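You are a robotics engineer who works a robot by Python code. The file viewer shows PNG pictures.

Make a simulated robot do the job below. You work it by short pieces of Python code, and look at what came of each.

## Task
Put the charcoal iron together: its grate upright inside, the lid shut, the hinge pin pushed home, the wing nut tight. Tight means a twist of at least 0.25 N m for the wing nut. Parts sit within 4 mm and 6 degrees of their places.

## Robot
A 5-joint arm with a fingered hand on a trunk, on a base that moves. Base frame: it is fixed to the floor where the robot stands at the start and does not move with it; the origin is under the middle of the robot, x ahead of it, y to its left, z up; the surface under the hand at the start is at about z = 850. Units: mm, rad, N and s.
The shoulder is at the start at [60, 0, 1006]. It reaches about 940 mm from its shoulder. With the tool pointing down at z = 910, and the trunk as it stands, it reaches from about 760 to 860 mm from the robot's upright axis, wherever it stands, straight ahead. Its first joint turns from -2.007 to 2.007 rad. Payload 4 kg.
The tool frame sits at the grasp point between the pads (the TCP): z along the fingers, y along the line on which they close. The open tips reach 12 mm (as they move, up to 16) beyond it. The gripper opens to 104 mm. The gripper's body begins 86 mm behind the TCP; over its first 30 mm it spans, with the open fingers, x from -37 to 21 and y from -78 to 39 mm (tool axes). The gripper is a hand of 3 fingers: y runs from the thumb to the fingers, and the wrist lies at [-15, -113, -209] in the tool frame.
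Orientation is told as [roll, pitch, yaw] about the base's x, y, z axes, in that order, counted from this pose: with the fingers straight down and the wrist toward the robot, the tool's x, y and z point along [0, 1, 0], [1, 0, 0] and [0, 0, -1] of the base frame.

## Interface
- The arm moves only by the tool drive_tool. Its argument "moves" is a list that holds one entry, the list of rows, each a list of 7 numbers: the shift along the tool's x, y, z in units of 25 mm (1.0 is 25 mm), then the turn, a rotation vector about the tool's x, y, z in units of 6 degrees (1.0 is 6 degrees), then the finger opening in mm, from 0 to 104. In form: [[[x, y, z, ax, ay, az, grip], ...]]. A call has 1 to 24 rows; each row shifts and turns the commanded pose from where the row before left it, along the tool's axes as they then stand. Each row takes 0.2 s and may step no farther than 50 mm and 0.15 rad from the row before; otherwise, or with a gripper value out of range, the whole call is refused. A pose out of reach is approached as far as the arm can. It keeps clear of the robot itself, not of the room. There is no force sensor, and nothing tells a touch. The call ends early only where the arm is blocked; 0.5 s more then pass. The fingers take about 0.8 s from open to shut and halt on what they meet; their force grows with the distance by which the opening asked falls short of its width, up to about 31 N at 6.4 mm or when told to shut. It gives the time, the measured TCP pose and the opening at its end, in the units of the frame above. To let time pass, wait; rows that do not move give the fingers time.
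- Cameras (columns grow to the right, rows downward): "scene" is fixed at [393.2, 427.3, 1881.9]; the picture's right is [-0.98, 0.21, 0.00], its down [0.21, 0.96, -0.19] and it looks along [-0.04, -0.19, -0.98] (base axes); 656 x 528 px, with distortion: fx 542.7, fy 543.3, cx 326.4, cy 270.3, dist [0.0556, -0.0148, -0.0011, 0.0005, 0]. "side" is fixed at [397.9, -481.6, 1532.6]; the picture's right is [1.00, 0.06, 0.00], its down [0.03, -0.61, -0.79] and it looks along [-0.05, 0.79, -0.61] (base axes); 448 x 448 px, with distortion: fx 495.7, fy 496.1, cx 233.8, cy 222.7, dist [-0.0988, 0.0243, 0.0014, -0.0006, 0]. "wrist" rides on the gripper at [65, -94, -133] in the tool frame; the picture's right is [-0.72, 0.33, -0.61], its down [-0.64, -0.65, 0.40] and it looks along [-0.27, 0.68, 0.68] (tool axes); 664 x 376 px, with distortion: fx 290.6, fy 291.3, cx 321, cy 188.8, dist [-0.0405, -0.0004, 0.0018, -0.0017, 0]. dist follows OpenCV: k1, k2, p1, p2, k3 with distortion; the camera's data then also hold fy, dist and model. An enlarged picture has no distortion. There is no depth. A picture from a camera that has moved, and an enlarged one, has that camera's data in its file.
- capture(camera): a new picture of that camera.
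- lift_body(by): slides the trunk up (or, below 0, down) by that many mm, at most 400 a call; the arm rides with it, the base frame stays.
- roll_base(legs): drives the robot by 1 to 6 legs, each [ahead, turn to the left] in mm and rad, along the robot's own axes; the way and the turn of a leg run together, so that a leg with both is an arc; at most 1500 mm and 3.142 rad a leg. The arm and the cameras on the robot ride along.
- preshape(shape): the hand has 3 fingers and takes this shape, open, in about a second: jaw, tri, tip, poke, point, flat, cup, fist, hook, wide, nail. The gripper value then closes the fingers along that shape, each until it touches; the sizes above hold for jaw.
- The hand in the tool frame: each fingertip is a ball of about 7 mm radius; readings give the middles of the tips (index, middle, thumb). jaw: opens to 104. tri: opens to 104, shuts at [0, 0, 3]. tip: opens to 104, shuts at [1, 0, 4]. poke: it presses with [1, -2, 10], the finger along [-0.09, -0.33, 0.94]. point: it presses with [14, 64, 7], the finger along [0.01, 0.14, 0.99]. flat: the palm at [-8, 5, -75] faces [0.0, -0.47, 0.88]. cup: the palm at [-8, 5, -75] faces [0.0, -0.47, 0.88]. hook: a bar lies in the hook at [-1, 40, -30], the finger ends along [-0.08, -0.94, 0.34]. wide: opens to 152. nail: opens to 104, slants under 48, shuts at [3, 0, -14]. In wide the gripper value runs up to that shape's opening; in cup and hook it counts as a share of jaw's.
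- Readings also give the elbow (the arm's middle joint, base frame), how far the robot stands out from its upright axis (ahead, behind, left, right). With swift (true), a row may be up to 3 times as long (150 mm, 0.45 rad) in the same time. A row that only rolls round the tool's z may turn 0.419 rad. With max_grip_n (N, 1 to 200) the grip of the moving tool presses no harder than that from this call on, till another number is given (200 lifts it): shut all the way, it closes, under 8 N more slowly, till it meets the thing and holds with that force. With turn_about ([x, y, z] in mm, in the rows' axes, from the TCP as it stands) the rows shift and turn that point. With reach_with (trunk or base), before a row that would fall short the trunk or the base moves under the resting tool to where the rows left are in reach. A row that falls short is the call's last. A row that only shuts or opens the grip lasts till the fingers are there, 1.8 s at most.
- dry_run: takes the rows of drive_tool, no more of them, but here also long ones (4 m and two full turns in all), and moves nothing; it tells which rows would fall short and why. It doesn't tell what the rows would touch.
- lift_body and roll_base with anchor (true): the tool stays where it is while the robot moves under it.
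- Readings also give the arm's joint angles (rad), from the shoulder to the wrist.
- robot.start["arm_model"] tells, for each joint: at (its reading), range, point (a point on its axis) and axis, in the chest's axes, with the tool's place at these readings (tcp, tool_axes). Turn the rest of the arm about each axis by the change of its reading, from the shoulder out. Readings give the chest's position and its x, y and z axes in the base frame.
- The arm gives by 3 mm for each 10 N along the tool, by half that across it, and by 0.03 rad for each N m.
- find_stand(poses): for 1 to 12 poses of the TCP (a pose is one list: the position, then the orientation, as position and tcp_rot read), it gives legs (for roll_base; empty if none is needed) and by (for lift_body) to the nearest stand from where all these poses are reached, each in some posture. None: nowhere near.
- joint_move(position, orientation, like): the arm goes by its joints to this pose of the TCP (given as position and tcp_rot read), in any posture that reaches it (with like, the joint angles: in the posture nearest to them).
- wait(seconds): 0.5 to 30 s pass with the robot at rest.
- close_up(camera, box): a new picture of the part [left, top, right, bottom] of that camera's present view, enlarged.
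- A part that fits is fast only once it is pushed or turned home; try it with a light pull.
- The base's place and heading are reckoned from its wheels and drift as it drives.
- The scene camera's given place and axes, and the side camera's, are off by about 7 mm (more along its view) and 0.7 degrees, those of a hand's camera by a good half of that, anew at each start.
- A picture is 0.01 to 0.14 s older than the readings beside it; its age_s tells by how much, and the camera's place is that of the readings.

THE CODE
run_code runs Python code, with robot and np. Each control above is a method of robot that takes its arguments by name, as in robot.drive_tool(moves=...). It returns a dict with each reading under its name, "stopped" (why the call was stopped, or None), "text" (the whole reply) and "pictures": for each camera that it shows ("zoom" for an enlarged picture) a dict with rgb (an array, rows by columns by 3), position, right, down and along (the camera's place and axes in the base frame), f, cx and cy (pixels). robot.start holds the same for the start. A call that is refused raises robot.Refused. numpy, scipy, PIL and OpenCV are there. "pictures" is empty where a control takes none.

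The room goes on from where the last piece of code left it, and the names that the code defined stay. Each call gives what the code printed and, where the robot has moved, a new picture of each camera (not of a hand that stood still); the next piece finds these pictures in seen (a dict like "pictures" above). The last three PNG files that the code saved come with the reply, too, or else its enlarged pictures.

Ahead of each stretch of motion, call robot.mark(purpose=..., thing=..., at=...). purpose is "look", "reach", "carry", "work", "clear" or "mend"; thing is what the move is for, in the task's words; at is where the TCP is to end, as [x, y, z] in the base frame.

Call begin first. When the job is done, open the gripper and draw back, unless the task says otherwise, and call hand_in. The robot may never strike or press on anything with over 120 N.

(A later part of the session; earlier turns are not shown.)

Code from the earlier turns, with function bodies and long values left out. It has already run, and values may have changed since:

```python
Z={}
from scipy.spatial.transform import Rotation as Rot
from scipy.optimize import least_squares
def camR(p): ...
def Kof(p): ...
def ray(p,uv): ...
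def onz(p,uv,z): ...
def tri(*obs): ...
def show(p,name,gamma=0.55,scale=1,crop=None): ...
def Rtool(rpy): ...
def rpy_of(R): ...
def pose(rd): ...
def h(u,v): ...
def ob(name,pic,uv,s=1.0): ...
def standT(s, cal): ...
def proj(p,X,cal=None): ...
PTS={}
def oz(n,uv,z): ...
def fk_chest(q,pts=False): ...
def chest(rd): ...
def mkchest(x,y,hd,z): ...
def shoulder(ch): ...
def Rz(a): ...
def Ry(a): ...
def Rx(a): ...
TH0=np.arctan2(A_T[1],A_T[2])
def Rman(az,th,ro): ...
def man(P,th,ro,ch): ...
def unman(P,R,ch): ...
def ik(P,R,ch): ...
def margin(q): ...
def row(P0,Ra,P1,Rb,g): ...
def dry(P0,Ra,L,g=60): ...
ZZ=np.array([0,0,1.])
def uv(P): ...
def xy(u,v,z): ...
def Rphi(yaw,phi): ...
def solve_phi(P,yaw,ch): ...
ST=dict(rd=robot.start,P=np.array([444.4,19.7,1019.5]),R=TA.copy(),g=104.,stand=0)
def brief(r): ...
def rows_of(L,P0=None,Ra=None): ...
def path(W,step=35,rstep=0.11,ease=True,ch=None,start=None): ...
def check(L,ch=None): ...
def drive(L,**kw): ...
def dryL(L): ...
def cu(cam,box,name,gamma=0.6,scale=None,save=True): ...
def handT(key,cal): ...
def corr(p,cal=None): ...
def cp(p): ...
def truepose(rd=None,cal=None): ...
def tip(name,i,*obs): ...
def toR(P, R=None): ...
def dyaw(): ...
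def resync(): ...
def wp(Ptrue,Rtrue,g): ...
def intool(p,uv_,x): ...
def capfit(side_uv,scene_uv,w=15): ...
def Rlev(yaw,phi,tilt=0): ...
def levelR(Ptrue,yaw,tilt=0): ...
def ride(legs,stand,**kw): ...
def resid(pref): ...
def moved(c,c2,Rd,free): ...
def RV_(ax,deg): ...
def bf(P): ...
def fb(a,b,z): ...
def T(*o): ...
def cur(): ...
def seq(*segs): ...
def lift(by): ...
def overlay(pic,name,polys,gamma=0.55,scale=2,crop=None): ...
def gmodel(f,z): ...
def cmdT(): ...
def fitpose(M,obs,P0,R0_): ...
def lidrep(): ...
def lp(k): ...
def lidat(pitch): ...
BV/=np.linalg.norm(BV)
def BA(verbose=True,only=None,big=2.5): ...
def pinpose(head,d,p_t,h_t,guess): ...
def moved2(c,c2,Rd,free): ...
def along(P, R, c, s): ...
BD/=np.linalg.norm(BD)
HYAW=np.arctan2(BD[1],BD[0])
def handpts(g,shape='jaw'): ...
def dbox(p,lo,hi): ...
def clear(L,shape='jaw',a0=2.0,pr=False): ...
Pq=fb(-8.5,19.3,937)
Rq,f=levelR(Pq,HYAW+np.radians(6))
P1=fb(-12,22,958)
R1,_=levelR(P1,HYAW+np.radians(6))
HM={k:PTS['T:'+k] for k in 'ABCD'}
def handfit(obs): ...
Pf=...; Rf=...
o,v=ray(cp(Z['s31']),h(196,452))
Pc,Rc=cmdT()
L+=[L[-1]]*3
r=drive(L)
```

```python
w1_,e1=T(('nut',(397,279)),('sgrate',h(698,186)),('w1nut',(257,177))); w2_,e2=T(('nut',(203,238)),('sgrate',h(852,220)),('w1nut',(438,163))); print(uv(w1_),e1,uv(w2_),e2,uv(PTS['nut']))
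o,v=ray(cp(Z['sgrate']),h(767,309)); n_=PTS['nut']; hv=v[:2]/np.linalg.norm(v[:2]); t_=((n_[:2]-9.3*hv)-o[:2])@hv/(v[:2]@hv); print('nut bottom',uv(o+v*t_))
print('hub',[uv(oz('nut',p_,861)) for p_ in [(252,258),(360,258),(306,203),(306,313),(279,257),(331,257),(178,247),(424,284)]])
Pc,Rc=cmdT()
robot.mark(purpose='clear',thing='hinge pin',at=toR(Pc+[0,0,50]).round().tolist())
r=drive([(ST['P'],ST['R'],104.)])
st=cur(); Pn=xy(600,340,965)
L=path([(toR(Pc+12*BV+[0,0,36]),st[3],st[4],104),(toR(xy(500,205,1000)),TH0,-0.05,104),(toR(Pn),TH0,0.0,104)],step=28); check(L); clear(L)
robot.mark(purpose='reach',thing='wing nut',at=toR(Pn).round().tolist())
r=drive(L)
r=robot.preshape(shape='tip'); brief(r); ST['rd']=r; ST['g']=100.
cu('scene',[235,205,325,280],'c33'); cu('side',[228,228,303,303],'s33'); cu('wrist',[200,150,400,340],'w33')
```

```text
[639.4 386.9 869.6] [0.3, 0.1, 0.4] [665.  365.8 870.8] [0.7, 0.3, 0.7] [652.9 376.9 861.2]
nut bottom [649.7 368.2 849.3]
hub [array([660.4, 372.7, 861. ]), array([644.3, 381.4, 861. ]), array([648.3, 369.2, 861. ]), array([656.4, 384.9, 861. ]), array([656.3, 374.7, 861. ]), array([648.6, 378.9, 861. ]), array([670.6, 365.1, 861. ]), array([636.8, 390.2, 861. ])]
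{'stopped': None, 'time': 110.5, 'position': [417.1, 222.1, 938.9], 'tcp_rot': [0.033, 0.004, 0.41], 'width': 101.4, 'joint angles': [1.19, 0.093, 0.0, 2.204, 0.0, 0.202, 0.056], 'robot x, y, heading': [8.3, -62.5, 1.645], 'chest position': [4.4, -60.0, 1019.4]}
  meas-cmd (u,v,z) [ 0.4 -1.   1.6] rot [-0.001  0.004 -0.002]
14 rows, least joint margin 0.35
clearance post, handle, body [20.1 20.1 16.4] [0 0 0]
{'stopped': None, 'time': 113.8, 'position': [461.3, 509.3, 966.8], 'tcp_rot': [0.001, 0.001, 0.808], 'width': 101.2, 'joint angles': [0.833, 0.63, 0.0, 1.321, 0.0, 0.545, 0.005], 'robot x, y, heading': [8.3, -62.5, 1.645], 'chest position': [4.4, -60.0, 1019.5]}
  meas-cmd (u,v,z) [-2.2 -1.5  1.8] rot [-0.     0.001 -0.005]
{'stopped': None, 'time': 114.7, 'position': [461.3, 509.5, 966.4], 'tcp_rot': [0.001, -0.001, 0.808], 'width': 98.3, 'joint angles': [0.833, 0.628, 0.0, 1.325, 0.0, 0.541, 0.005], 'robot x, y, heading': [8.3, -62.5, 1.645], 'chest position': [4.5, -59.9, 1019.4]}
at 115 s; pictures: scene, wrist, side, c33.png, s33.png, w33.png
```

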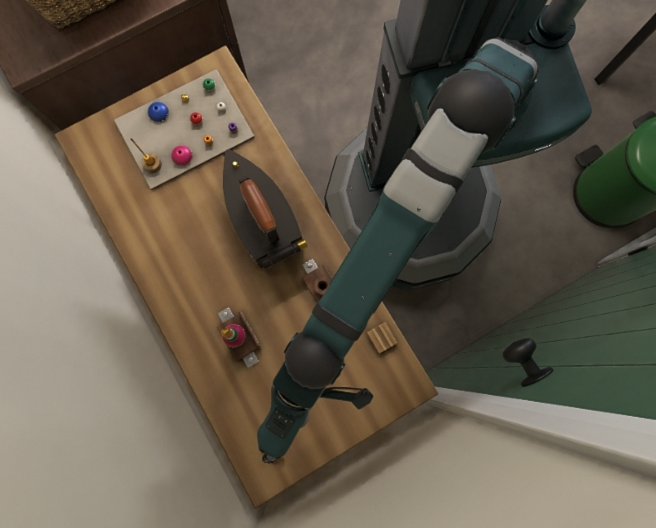

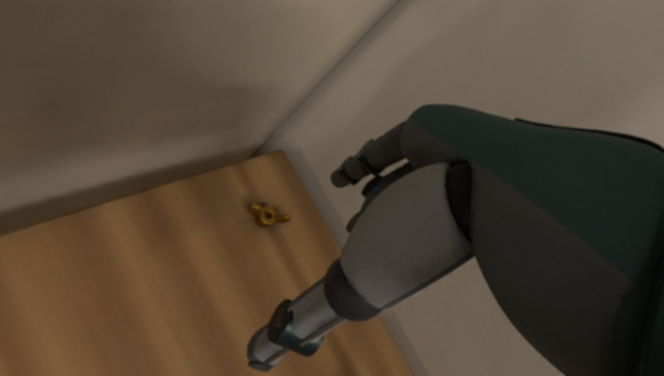

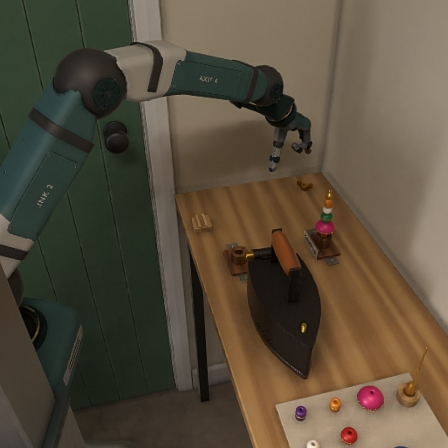

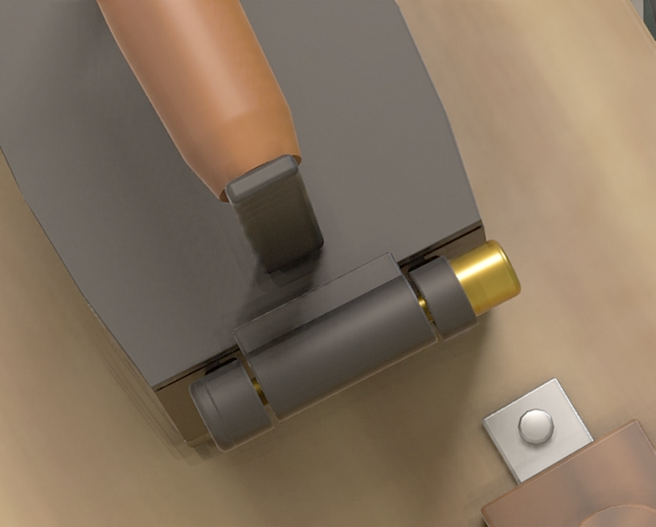

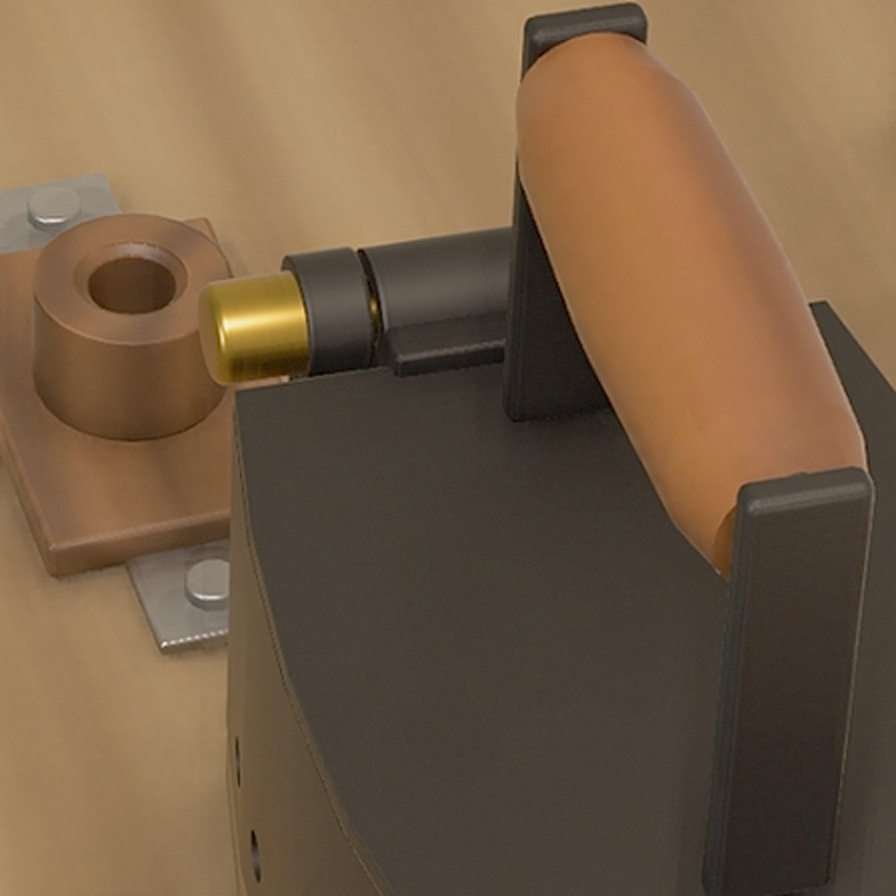

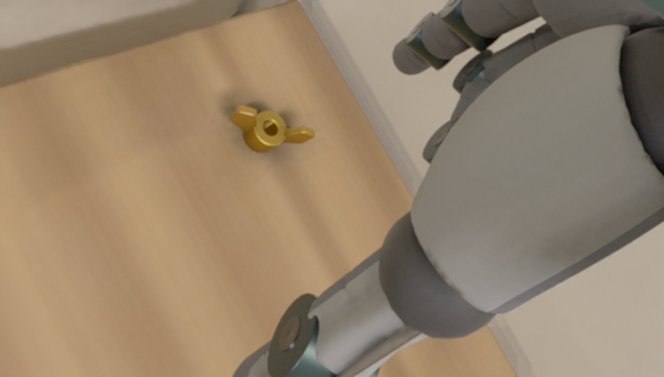

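```python
NUT=PTS['nut'].copy(); thn=TH0+0.05
Pg=toR(NUT+[0,0,19])
L=path([(toR(NUT+xy(-8,-5,50)),thn,0.0,50),(Pg,thn,0.0,34)],step=20); check(L)
robot.mark(purpose='reach',thing='wing nut',at=toR(NUT).round().tolist())
r=drive(L); print(r['fingertips'])
cu('wrist',[235,170,385,310],'w34'); cu('side',[265,135,340,210],'s34'); cu('scene',[230,410,320,490],'c34')
```

```text
8 rows, least joint margin 0.98
{'stopped': None, 'time': 116.8, 'position': [502.3, 564.3, 880.9], 'tcp_rot': [0.001, -0.046, 0.82], 'width': 30.7, 'joint angles': [0.82, 0.92, 0.0, 1.079, 0.0, 0.45, 0.003], 'robot x, y, heading': [8.3, -62.5, 1.645], 'chest position': [4.4, -60.0, 1019.5]}
  meas-cmd (u,v,z) [1.2 0.9 0.7] rot [-0.002  0.004 -0.003]
[[1.0, 16.9, 2.9], [-9.3, -3.9, -49.9], [0.3, -18.8, 2.3]]
at 117 s; pictures: scene, wrist, side, w34.png, s34.png, c34.png
```

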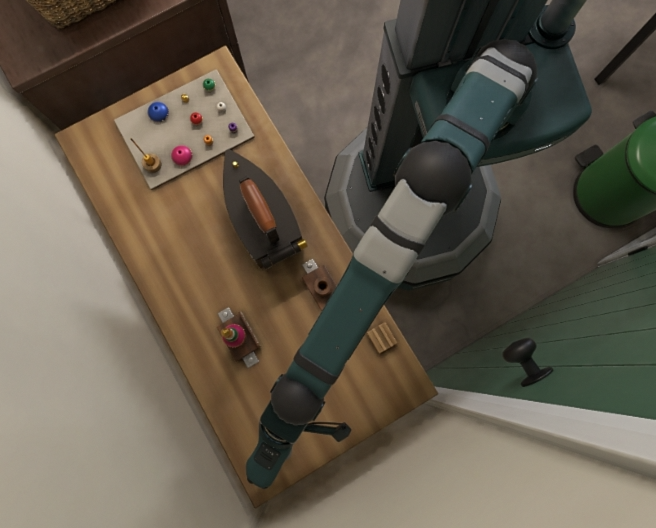

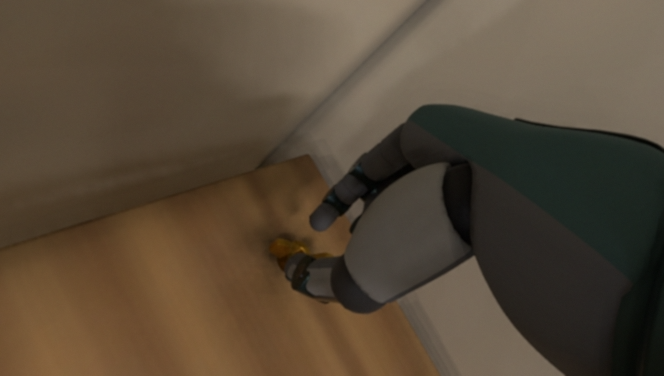

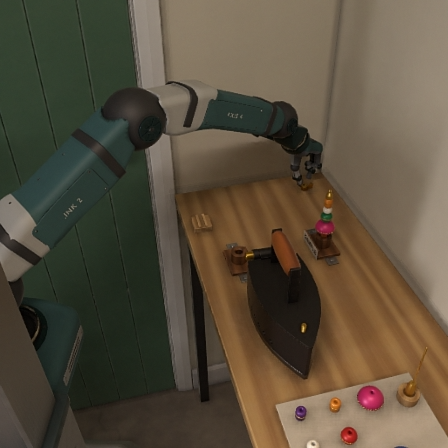

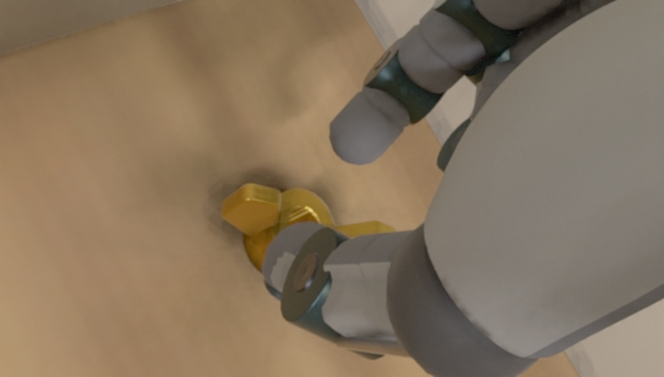

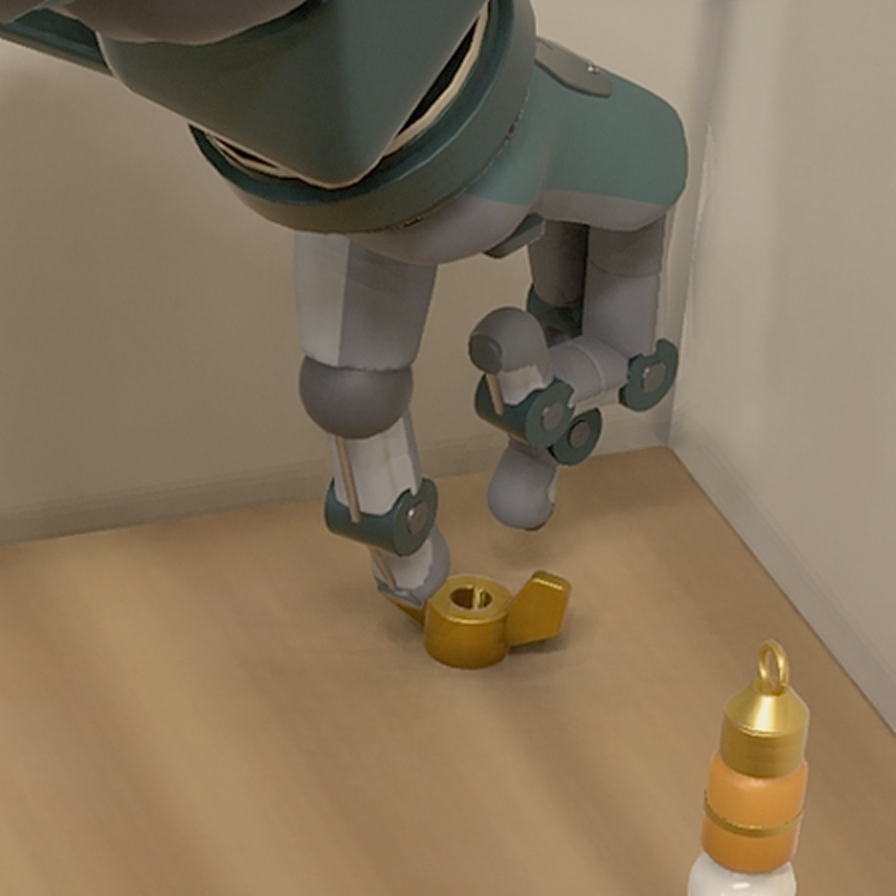

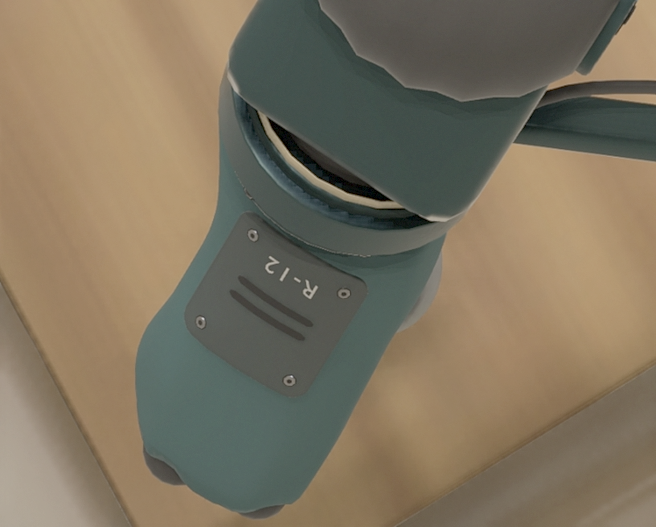

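```python
Pf,Rf=handfit([('A','c34',(253,235),1),('B','c34',(344,293),1),('C','c34',(201,322),1),('D','c34',(290,380),1),('C','s34',h(594,68),1)])
print([uv(Pf+Rf@np.array(t)).tolist() for t in ST['rd']['fingertips']],uv(Pf))
ix_,e1=T(('s34',h(521,496)),('w34',(359,133))); th_,e2=T(('s34',h(414,563)),('w34',(301,260))); print(uv(ix_),e1,uv(th_),e2,uv((ix_+th_)/2),np.linalg.norm(ix_-th_))
print('nut',uv(NUT),proj(Z['s34'],NUT)*2+.5,proj(Z['w34'],NUT),proj(Z['w34'],w1_),proj(Z['w34'],w2_))
print('wing',uv(T(('w34',(262,190)),('sgrate',h(698,186)))[0]),uv(w1_))
print(proj(Z['s34'],[Pf+Rf@np.array(t) for t in ST['rd']['fingertips']])*2+.5)
```

```text
hand fit [-1.7  2.  -1.2 -0.9  0.   1.4] [ 0.5 -0.5  0.2  0.1 -0.4 -0.3 -0.9  0.7 -0.9 -0.1]
[[667.5, 389.2, 877.6], [652.1, 369.0, 929.4], [636.5, 371.5, 876.5]] [653.1 380.1 879.7]
[665.  386.6 877.3] [0.9, 0.9] [635.3 370.2 875.3] [1.2, 1.2] [650.1 378.4 876.3] 34.04689357972299
nut [652.9 376.9 861.2] [[472.443 595.828]] [[306.072 211.583]] [[264.288 183.147]] [[388.467 220.332]]
wing [638.6 386.  869.7] [639.4 386.9 869.6]
[[525.536 490.536]
 [513.392 334.722]
 [413.507 557.919]]
at 117 s; pictures: none, as the robot has not moved
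```

```python
Pc,Rc=cmdT(); st=cur(); G4=Pc+xy(1.6,-2.7,-18.8)
L=path([(toR(Pc+xy(1.4,-2.4,-6)),thn,0.0,40),(toR(G4),thn,0.0,40)],step=6); L=[(P,R,40.) for P,R,g in L]; check(L)
robot.mark(purpose='reach',thing='wing nut',at=toR(G4).round().tolist())
r=drive(L); print(r['fingertips'])
cu('wrist',[235,170,385,310],'w35'); cu('side',[265,140,340,215],'s35'); cu('scene',[230,410,320,490],'c35')
```

```text
6 rows, least joint margin 1.05
{'stopped': None, 'time': 118.5, 'position': [504.2, 559.6, 863.2], 'tcp_rot': [0.0, -0.045, 0.818], 'width': 38.7, 'joint angles': [0.827, 0.939, 0.0, 1.089, 0.0, 0.422, -0.002], 'robot x, y, heading': [8.3, -62.5, 1.645], 'chest position': [4.3, -60.1, 1019.5]}
  meas-cmd (u,v,z) [-0.  -1.5  1.8] rot [-0.004  0.003 -0.001]
[[0.3, 26.9, 3.8], [-8.9, -3.9, -46.7], [-0.5, -28.2, 2.8]]
at 118 s; pictures: scene, wrist, side, w35.png, s35.png, c35.png
```

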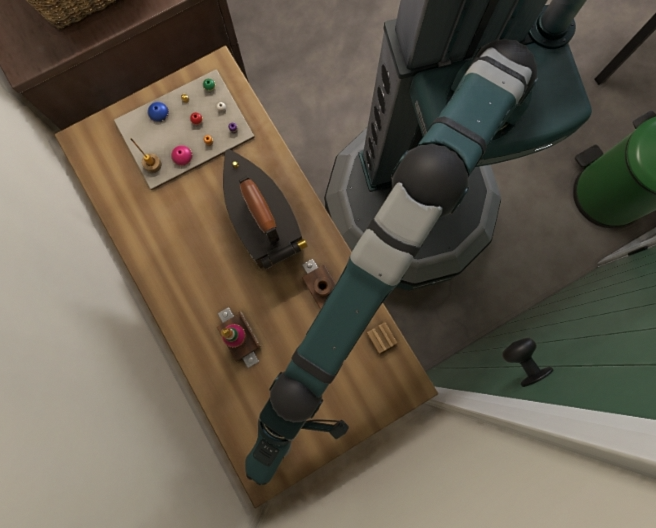

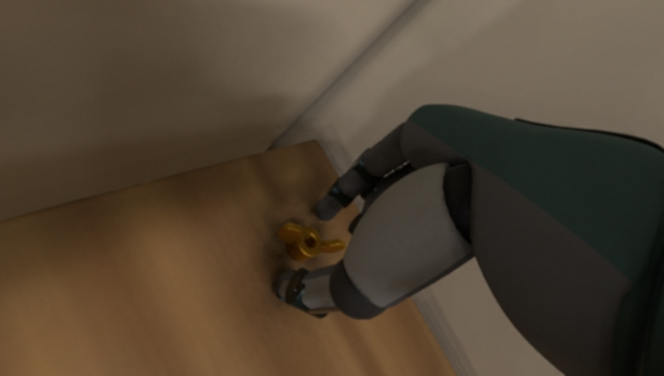

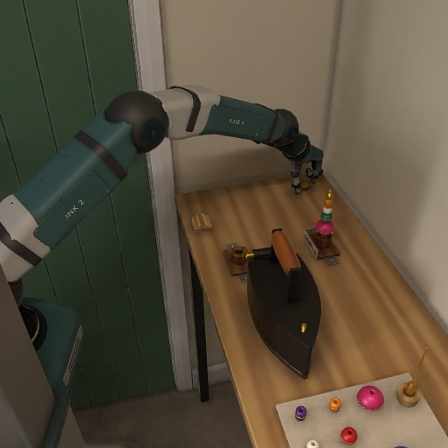

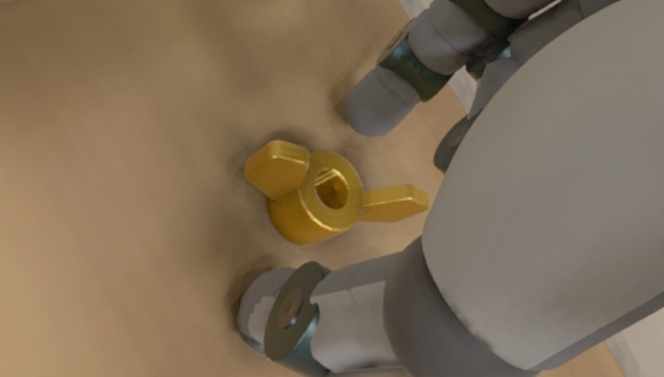

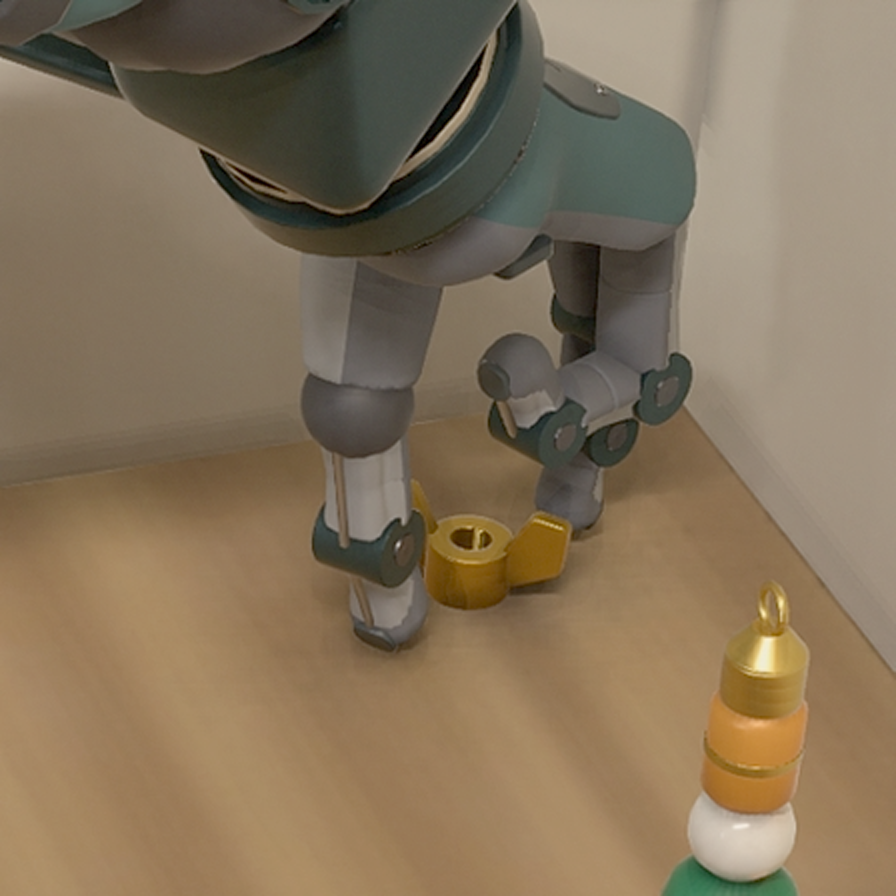

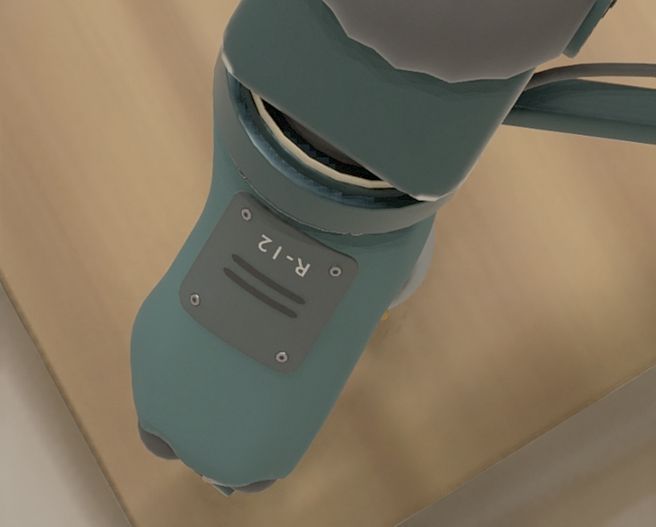

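```python
Pf,Rf=handfit([('A','c35',(246,214),1),('B','c35',(335,271),1),('C','c35',(195,300),1),('D','c35',(281,357),1),('C','s35',h(602,89),1)])
print([uv(Pf+Rf@np.array(t)).tolist() for t in ST['rd']['fingertips']],uv(Pf))
ix_,e1=T(('s35',h(568,499)),('w35',(375,107))); th_,e2=T(('s35',h(389,610)),('w35',(275,305))); n_,e3=T(('s35',h(470,538)),('w35',(332,189)))
print(uv(ix_),e1,uv(th_),e2,'mid',uv((ix_+th_)/2),'nut top',uv(n_),e3)
print(Rf.T@(n_-(ix_+th_)/2))
```

```text
hand fit [-0.3  3.2  0.7 -0.8  0.   1.1] [ 0.2 -0.3  0.1  0.3 -0.7 -0.7 -0.1  0.5 -0.7  0.1]
[[678.6, 389.0, 861.3], [654.0, 365.2, 910.4], [630.6, 362.0, 859.9]] [655.  375.8 863.9]
[676.6 384.6 861.4] [0.7, 0.7] [628.3 360.1 856.9] [0.7, 0.7] mid [652.4 372.3 859.2] nut top [650.4 373.5 862.7] [0.7, 0.7]
[ 1.949 -1.079 -3.608]
at 118 s; pictures: none, as the robot has not moved
```

```python
Pc,Rc=cmdT(); G5=Pc+Rc@np.array([1.9,-0.9,1.1])
L=path([(toR(G5),thn,0.0,30)],step=6); L.append((L[-1][0],L[-1][1],0.))
robot.mark(purpose='reach',thing='wing nut',at=toR(G5).round().tolist())
r=drive(L,max_grip_n=15); print(r['fingertips'])
cu('wrist',[235,170,385,310],'w36'); cu('side',[265,140,340,215],'s36')
```

```text
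{'stopped': None, 'time': 119.7, 'position': [503.0, 560.4, 861.8], 'tcp_rot': [0.0, -0.048, 0.819], 'width': 20.7, 'joint angles': [0.824, 0.935, 0.0, 1.1, 0.0, 0.412, 0.0], 'robot x, y, heading': [8.3, -62.5, 1.645], 'chest position': [4.4, -59.9, 1019.5]}
  meas-cmd (u,v,z) [ 0.7 -1.6  1.6] rot [-0.002  0.001 -0.003]
[[1.3, 12.8, 3.1], [-9.1, -3.8, -54.8], [0.9, -13.6, 0.9]]
at 120 s; pictures: scene, wrist, side, w36.png, s36.png
```

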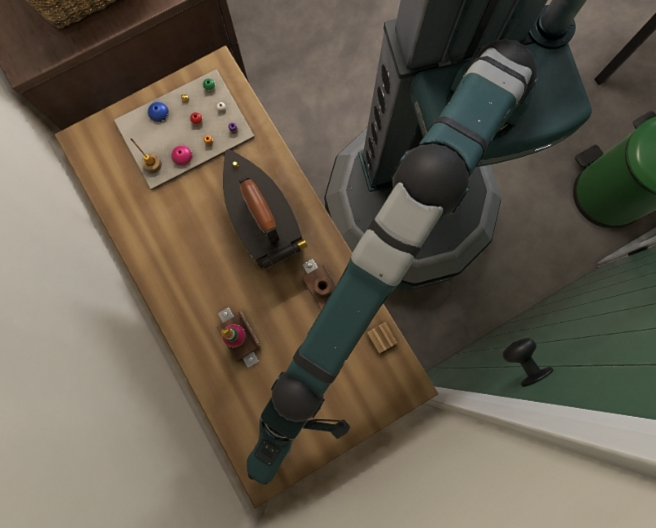

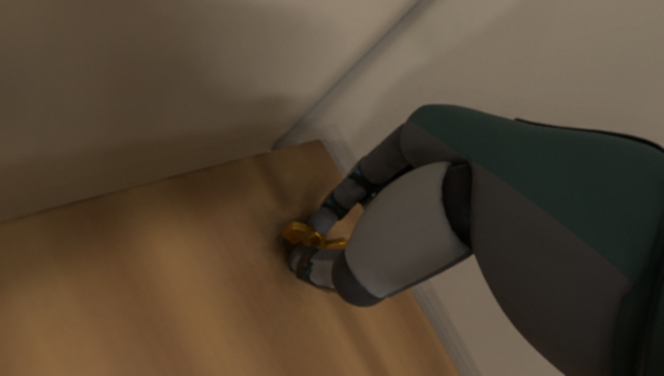

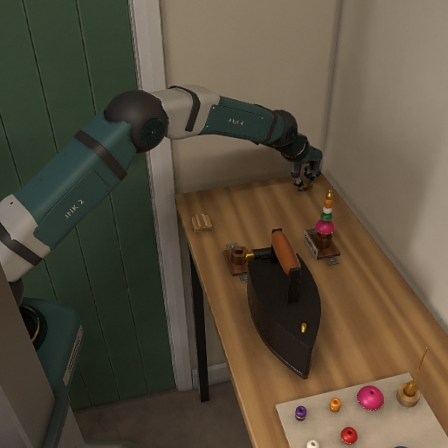

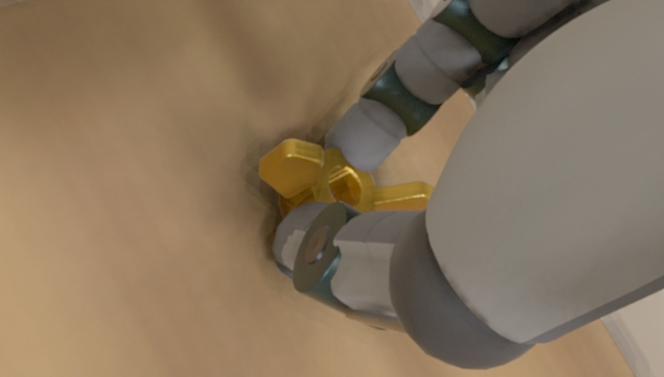

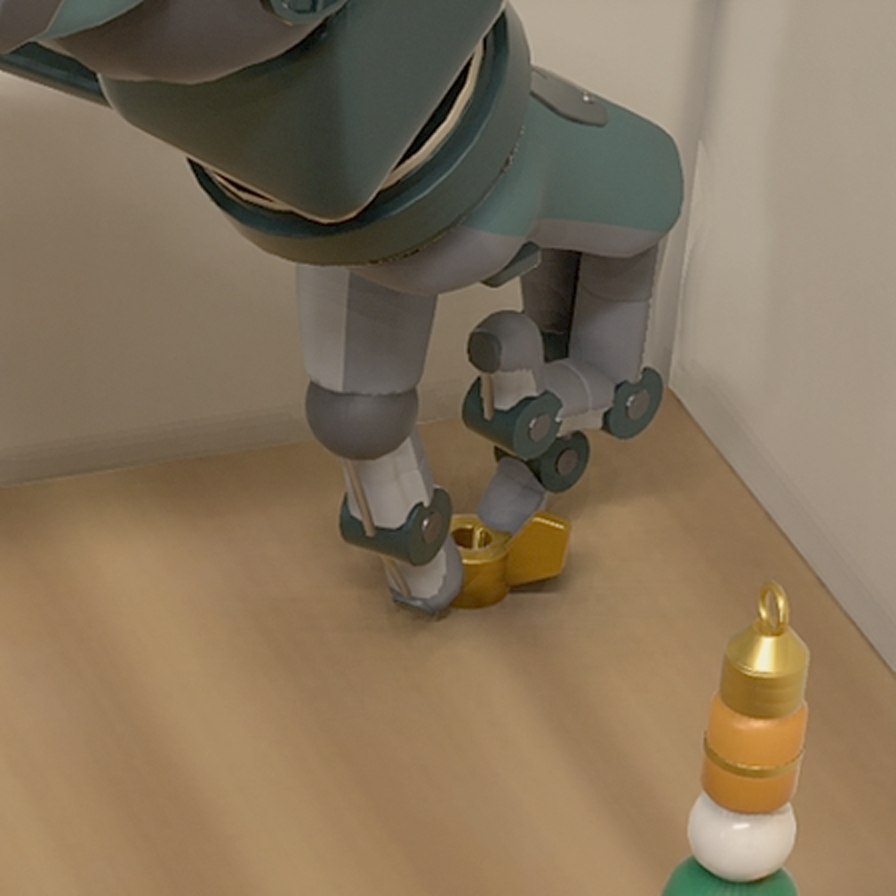

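```python
ix_,e1=T(('s36',h(511,499)),('w36',(357,138))); th_,e2=T(('s36',h(426,576)),('w36',(310,243))); n_,e3=T(('s36',h(470,538)),('w36',(343,187)))
print(uv(ix_),e1,uv(th_),e2,'mid',uv((ix_+th_)/2),'nut top',uv(n_),e3)
Pt,Rt=truepose(); print(Rt.T@(ix_-n_),Rt.T@(th_-n_))
cu('side',[293,172,317,196],'s36z',scale=2); cu('wrist',[275,205,350,275],'w36z')
```

```text
[662.2 382.4 864.3] [1.4, 1.4] [639.6 368.4 858.6] [0.3, 0.3] mid [650.9 375.4 861.4] nut top [651.3 374.6 862.4] [0.1, 0.1]
[ 1.687 13.419 -1.27 ] [  0.114 -13.446   3.203]
at 120 s; pictures: s36z.png, w36z.png
```

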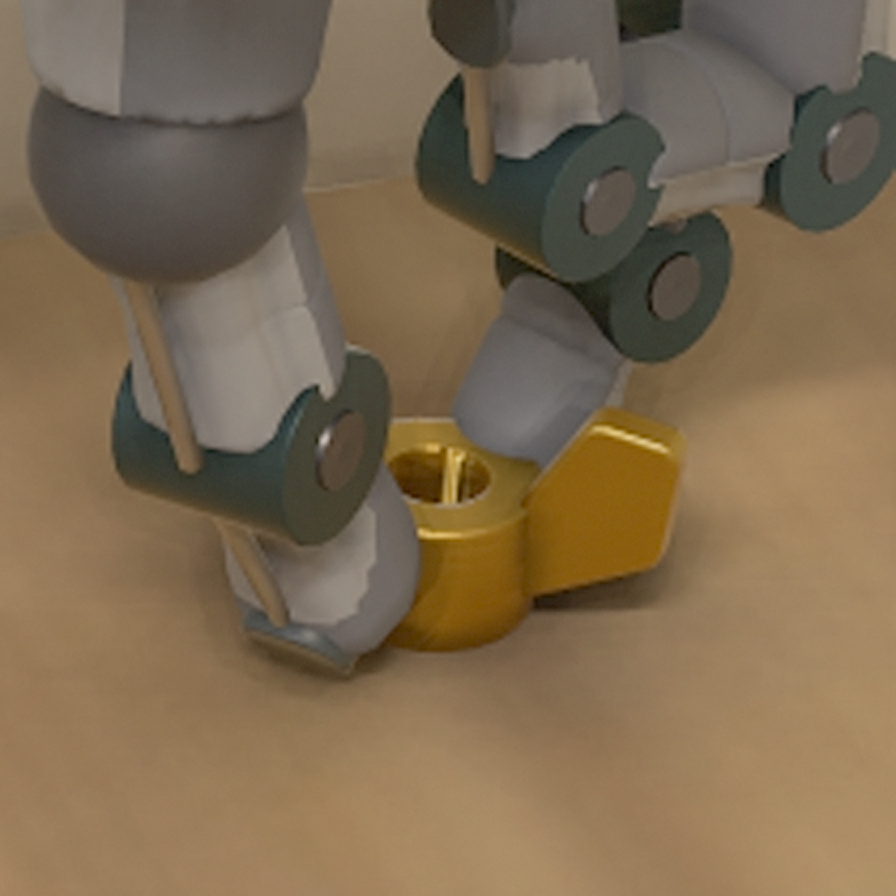

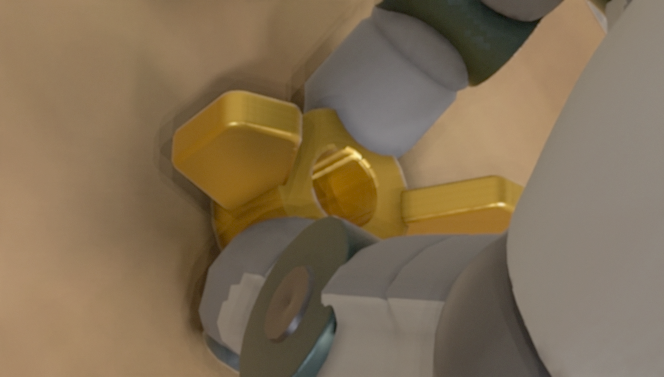

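```python
thn=TH0-0.015
Pc,Rc=cmdT(); G5=Pc+Rc@np.array([-0.3,0,0])+[0,0,-2.9]
P5=toR(G5); R5=man(P5,thn,0.0,chest(ST['rd']))
L=[(ST['P'],ST['R'],30.),(P5,R5,30.),(P5,R5,0.)]
robot.mark(purpose='mend',thing='wing nut',at=P5.round().tolist())
r=drive(L); print(r['fingertips'])
cu('side',[293,172,317,196],'s37z',scale=2); cu('wrist',[275,205,350,275],'w37z')
```

```text
{'stopped': None, 'time': 122.4, 'position': [503.2, 560.9, 861.6], 'tcp_rot': [0.0, 0.009, 0.82], 'width': 11.8, 'joint angles': [0.826, 0.976, 0.0, 1.005, 0.0, 0.525, 0.0], 'robot x, y, heading': [8.3, -62.5, 1.645], 'chest position': [4.3, -60.4, 1019.5]}
  meas-cmd (u,v,z) [ 0.9 -1.   4.3] rot [ 0.004 -0.004 -0.001]
[[3.9, 11.9, 4.1], [-8.2, -2.9, -53.2], [-1.4, -12.6, 3.3]]
at 122 s; pictures: scene, wrist, side, s37z.png, w37z.png
```

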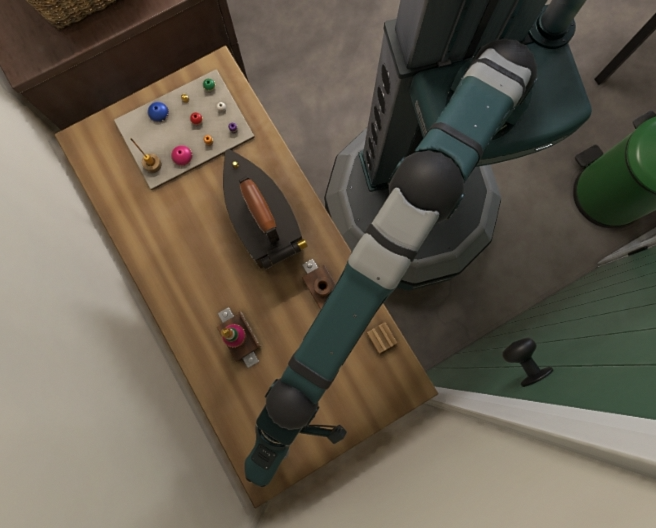

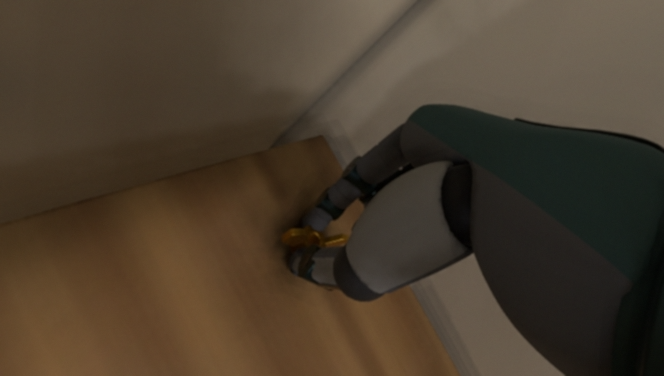

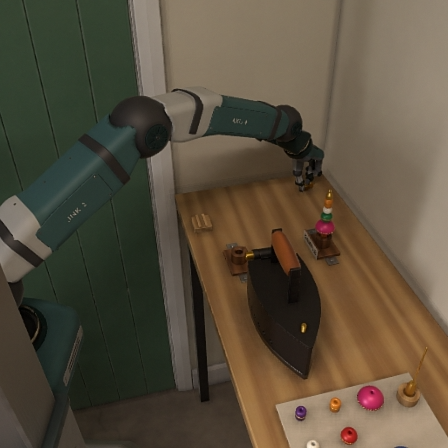

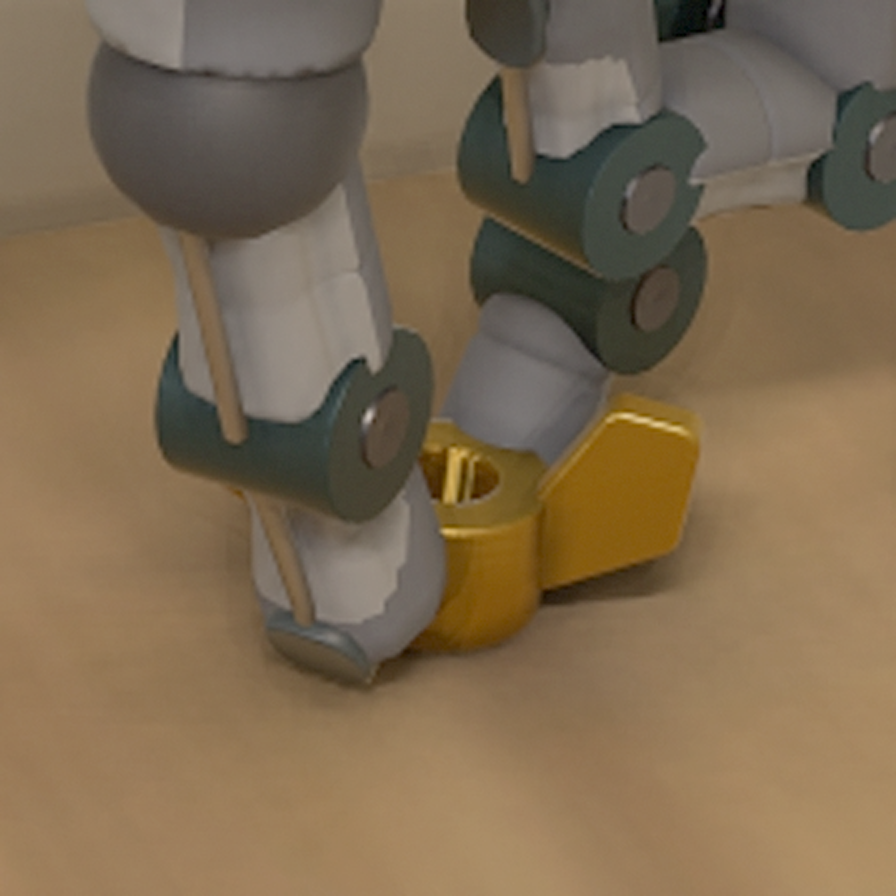

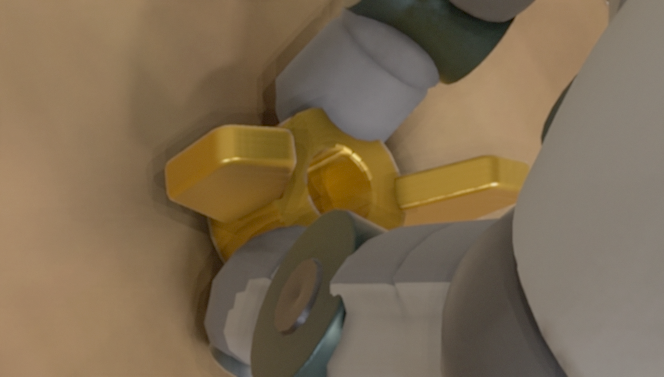

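```python
Pc,Rc=cmdT(); Pu=Pc+xy(-3,-2,32)
L=seq(([(toR(Pc+[0,0,12]),thn,0.0,0)],dict(step=6,ease=False)),([(toR(Pu),thn,0.0,0)],dict(step=10,ease=False)))
robot.mark(purpose='carry',thing='wing nut',at=toR(Pu).round().tolist())
r=drive(L); print(r['fingertips'])
cu('side',[291,161,315,185],'s38z',scale=2); cu('wrist',[275,205,350,275],'w38z')
```

```text
{'stopped': None, 'time': 123.9, 'position': [499.3, 558.0, 888.8], 'tcp_rot': [0.001, 0.016, 0.82], 'width': 11.8, 'joint angles': [0.826, 0.927, 0.0, 1.016, 0.0, 0.571, 0.0], 'robot x, y, heading': [8.3, -62.5, 1.645], 'chest position': [4.6, -59.8, 1019.4]}
  meas-cmd (u,v,z) [-0.7 -0.5 -0.5] rot [-0.     0.001 -0.001]
[[3.9, 11.9, 4.1], [-8.7, -2.4, -59.7], [0.7, -13.2, 3.0]]
at 124 s; pictures: scene, wrist, side, s38z.png, w38z.png
```

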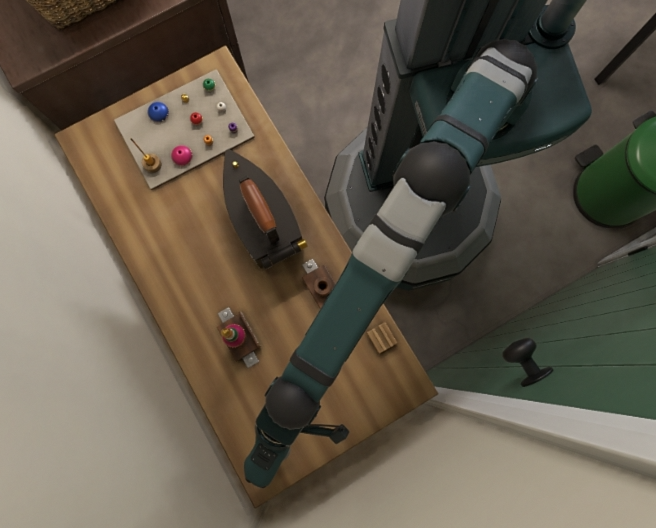

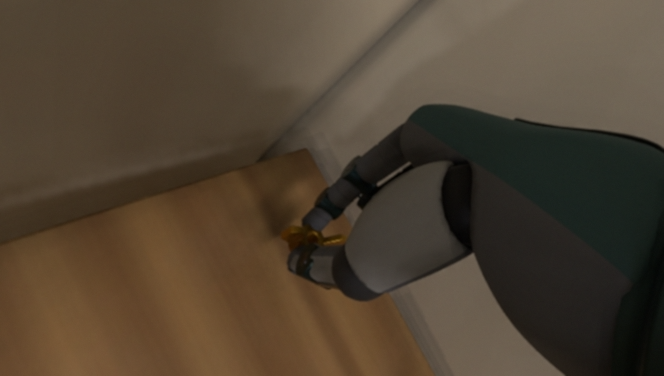

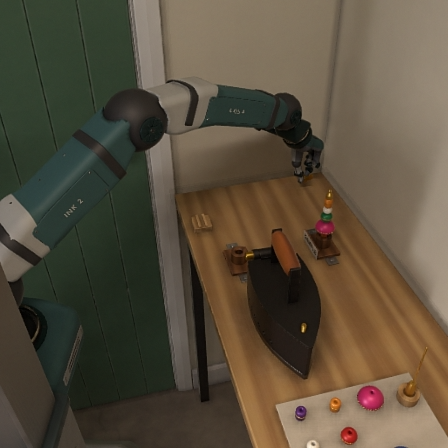

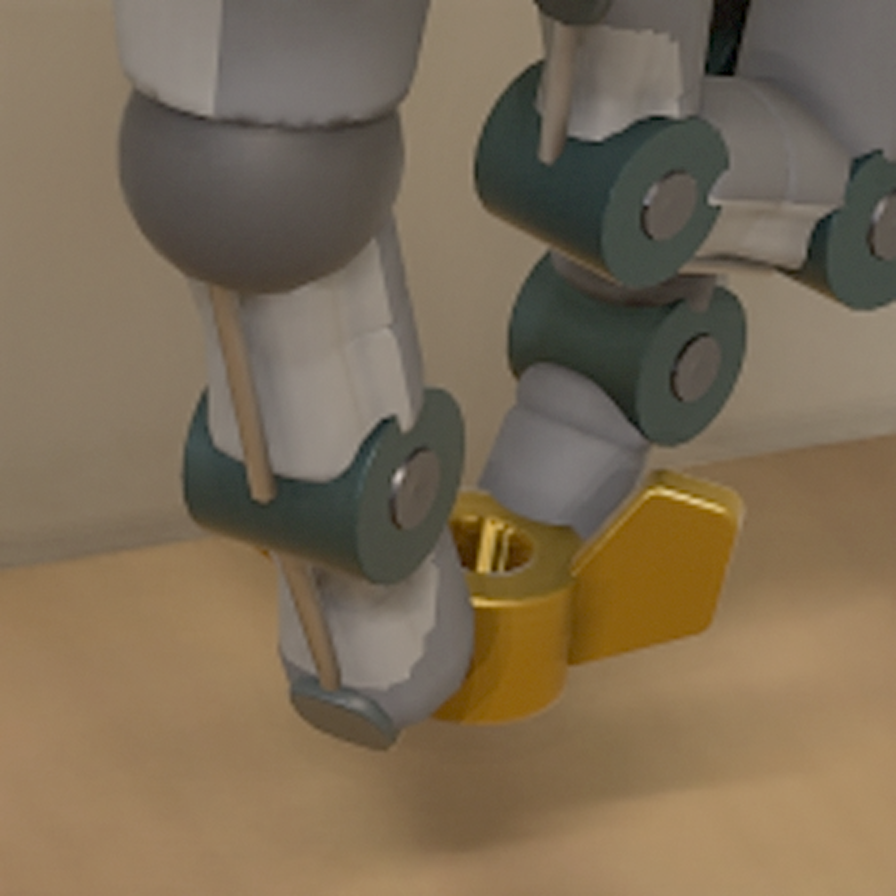

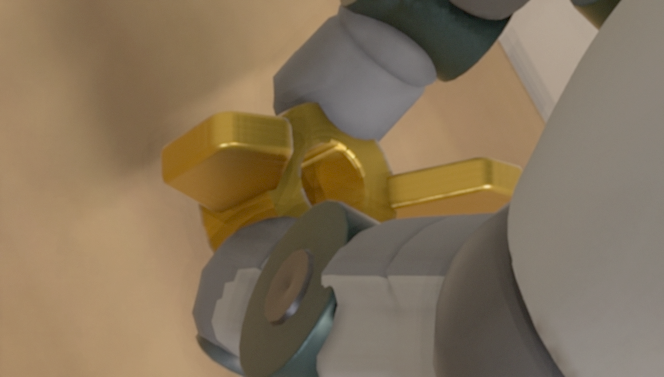

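```python
cu('side',[285,305,325,345],'s38s'); cu('scene',[210,140,260,180],'c38s')
```

```text
at 124 s; pictures: s38s.png, c38s.png
```

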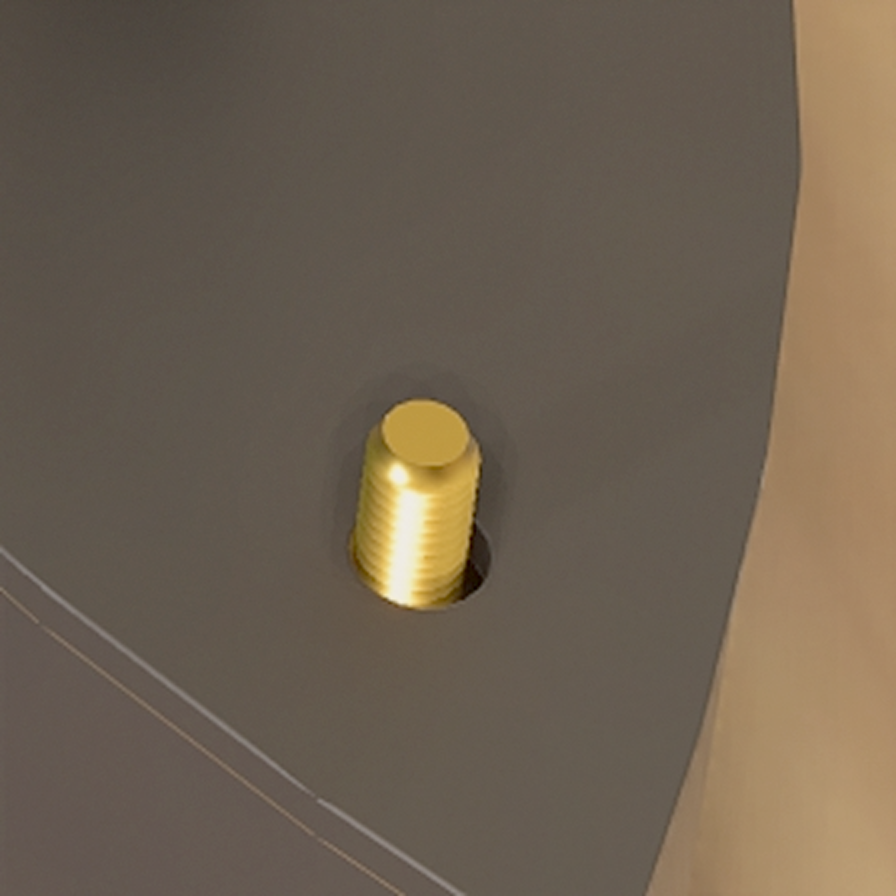

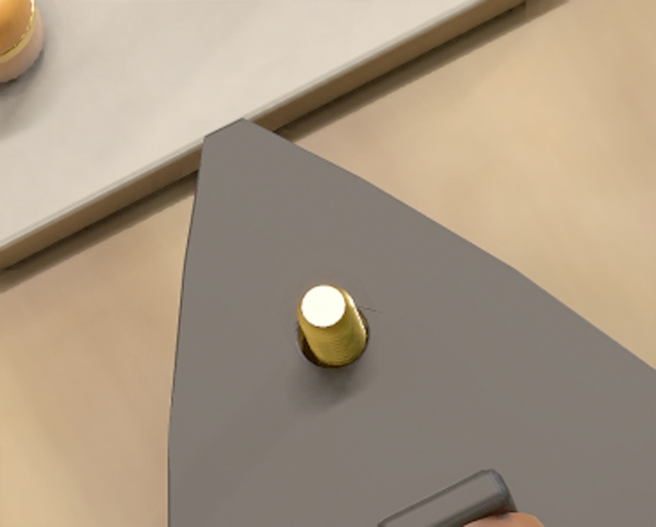

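```python
STUD,e=T(('s38s',h(426,432)),('c38s',(323,306))); print(uv(STUD),e,'hole',uv(T(('s38s',h(420,556)),('c38s',(333,332)))[0]))
# iron frame afresh
rear=(oz('c33',(156,386),931.8)+oz('c33',(481,219),931.8))/2; BV=rear-STUD; BV[2]=0; print(np.linalg.norm(BV)); BV/=np.linalg.norm(BV); BU=np.cross(BV,ZZ); BR=rear.copy(); BYAW=np.arctan2(BU[1],BU[0]); print(np.degrees(BYAW))
thn=TH0+0.03
Pv=STUD+[0,0,8+11.8]
W=[(toR(xy(612,310,1005)),thn,0.0,0),(toR(xy(540,130,1045)),thn,0.0,0),(toR(xy(482,-70,1045)),thn,0.0,0),(toR(STUD+xy(0,-3,62)),thn,0.0,0),(toR(Pv),thn,0.0,0)]
L=path(W,step=32); check(L); clear([(P,R,14) for P,R,g in L],'tip',a0=0,pr=True)
robot.mark(purpose='carry',thing='wing nut',at=toR(Pv).round().tolist())
r=drive(L); print(r['fingertips'])
cu('side',[283,292,328,337],'s39'); cu('wrist',[265,200,360,290],'w39'); cu('scene',[200,110,290,185],'c39')
```

```text
[ 466.9 -112.3  945.3] [0.1, 0.1] hole [ 467.1 -113.4  933.2]
175.00757153098954
15.785990346817641
23 rows, least joint margin 0.29
clearance post, handle, body [25.6 22.2 21.7] [17 17 22]
[[303. 293. 282. 270. 254. 232. 208. 183. 157. 130. 104.  78.  53.  36.  33.  47.  33.  26.  32.  43.  45.  43.  42.]
 [298. 289. 278. 266. 251. 229. 205. 180. 154. 128. 102.  77.  53.  36.  30.  26.  23.  22.  29.  38.  39.  37.  36.]
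 [288. 284. 279. 270. 255. 234. 212. 190. 168. 148. 129. 114. 104. 102. 102. 102. 102. 102.  97.  78.  49.  31.  22.]]
{'stopped': None, 'time': 128.9, 'position': [480.3, 37.8, 966.1], 'tcp_rot': [-0.001, -0.026, 0.049], 'width': 11.8, 'joint angles': [1.599, 0.061, 0.0, 2.161, 0.0, 0.248, -0.003], 'robot x, y, heading': [8.3, -62.5, 1.645], 'chest position': [4.4, -60.0, 1019.5]}
  meas-cmd (u,v,z) [-0.4 -2.4  1. ] rot [-0.001  0.004 -0.003]
[[3.9, 11.9, 4.1], [-8.7, -2.4, -59.7], [3.0, -12.7, 2.3]]
at 129 s; pictures: scene, wrist, side, s39.png, w39.png, c39.png
```

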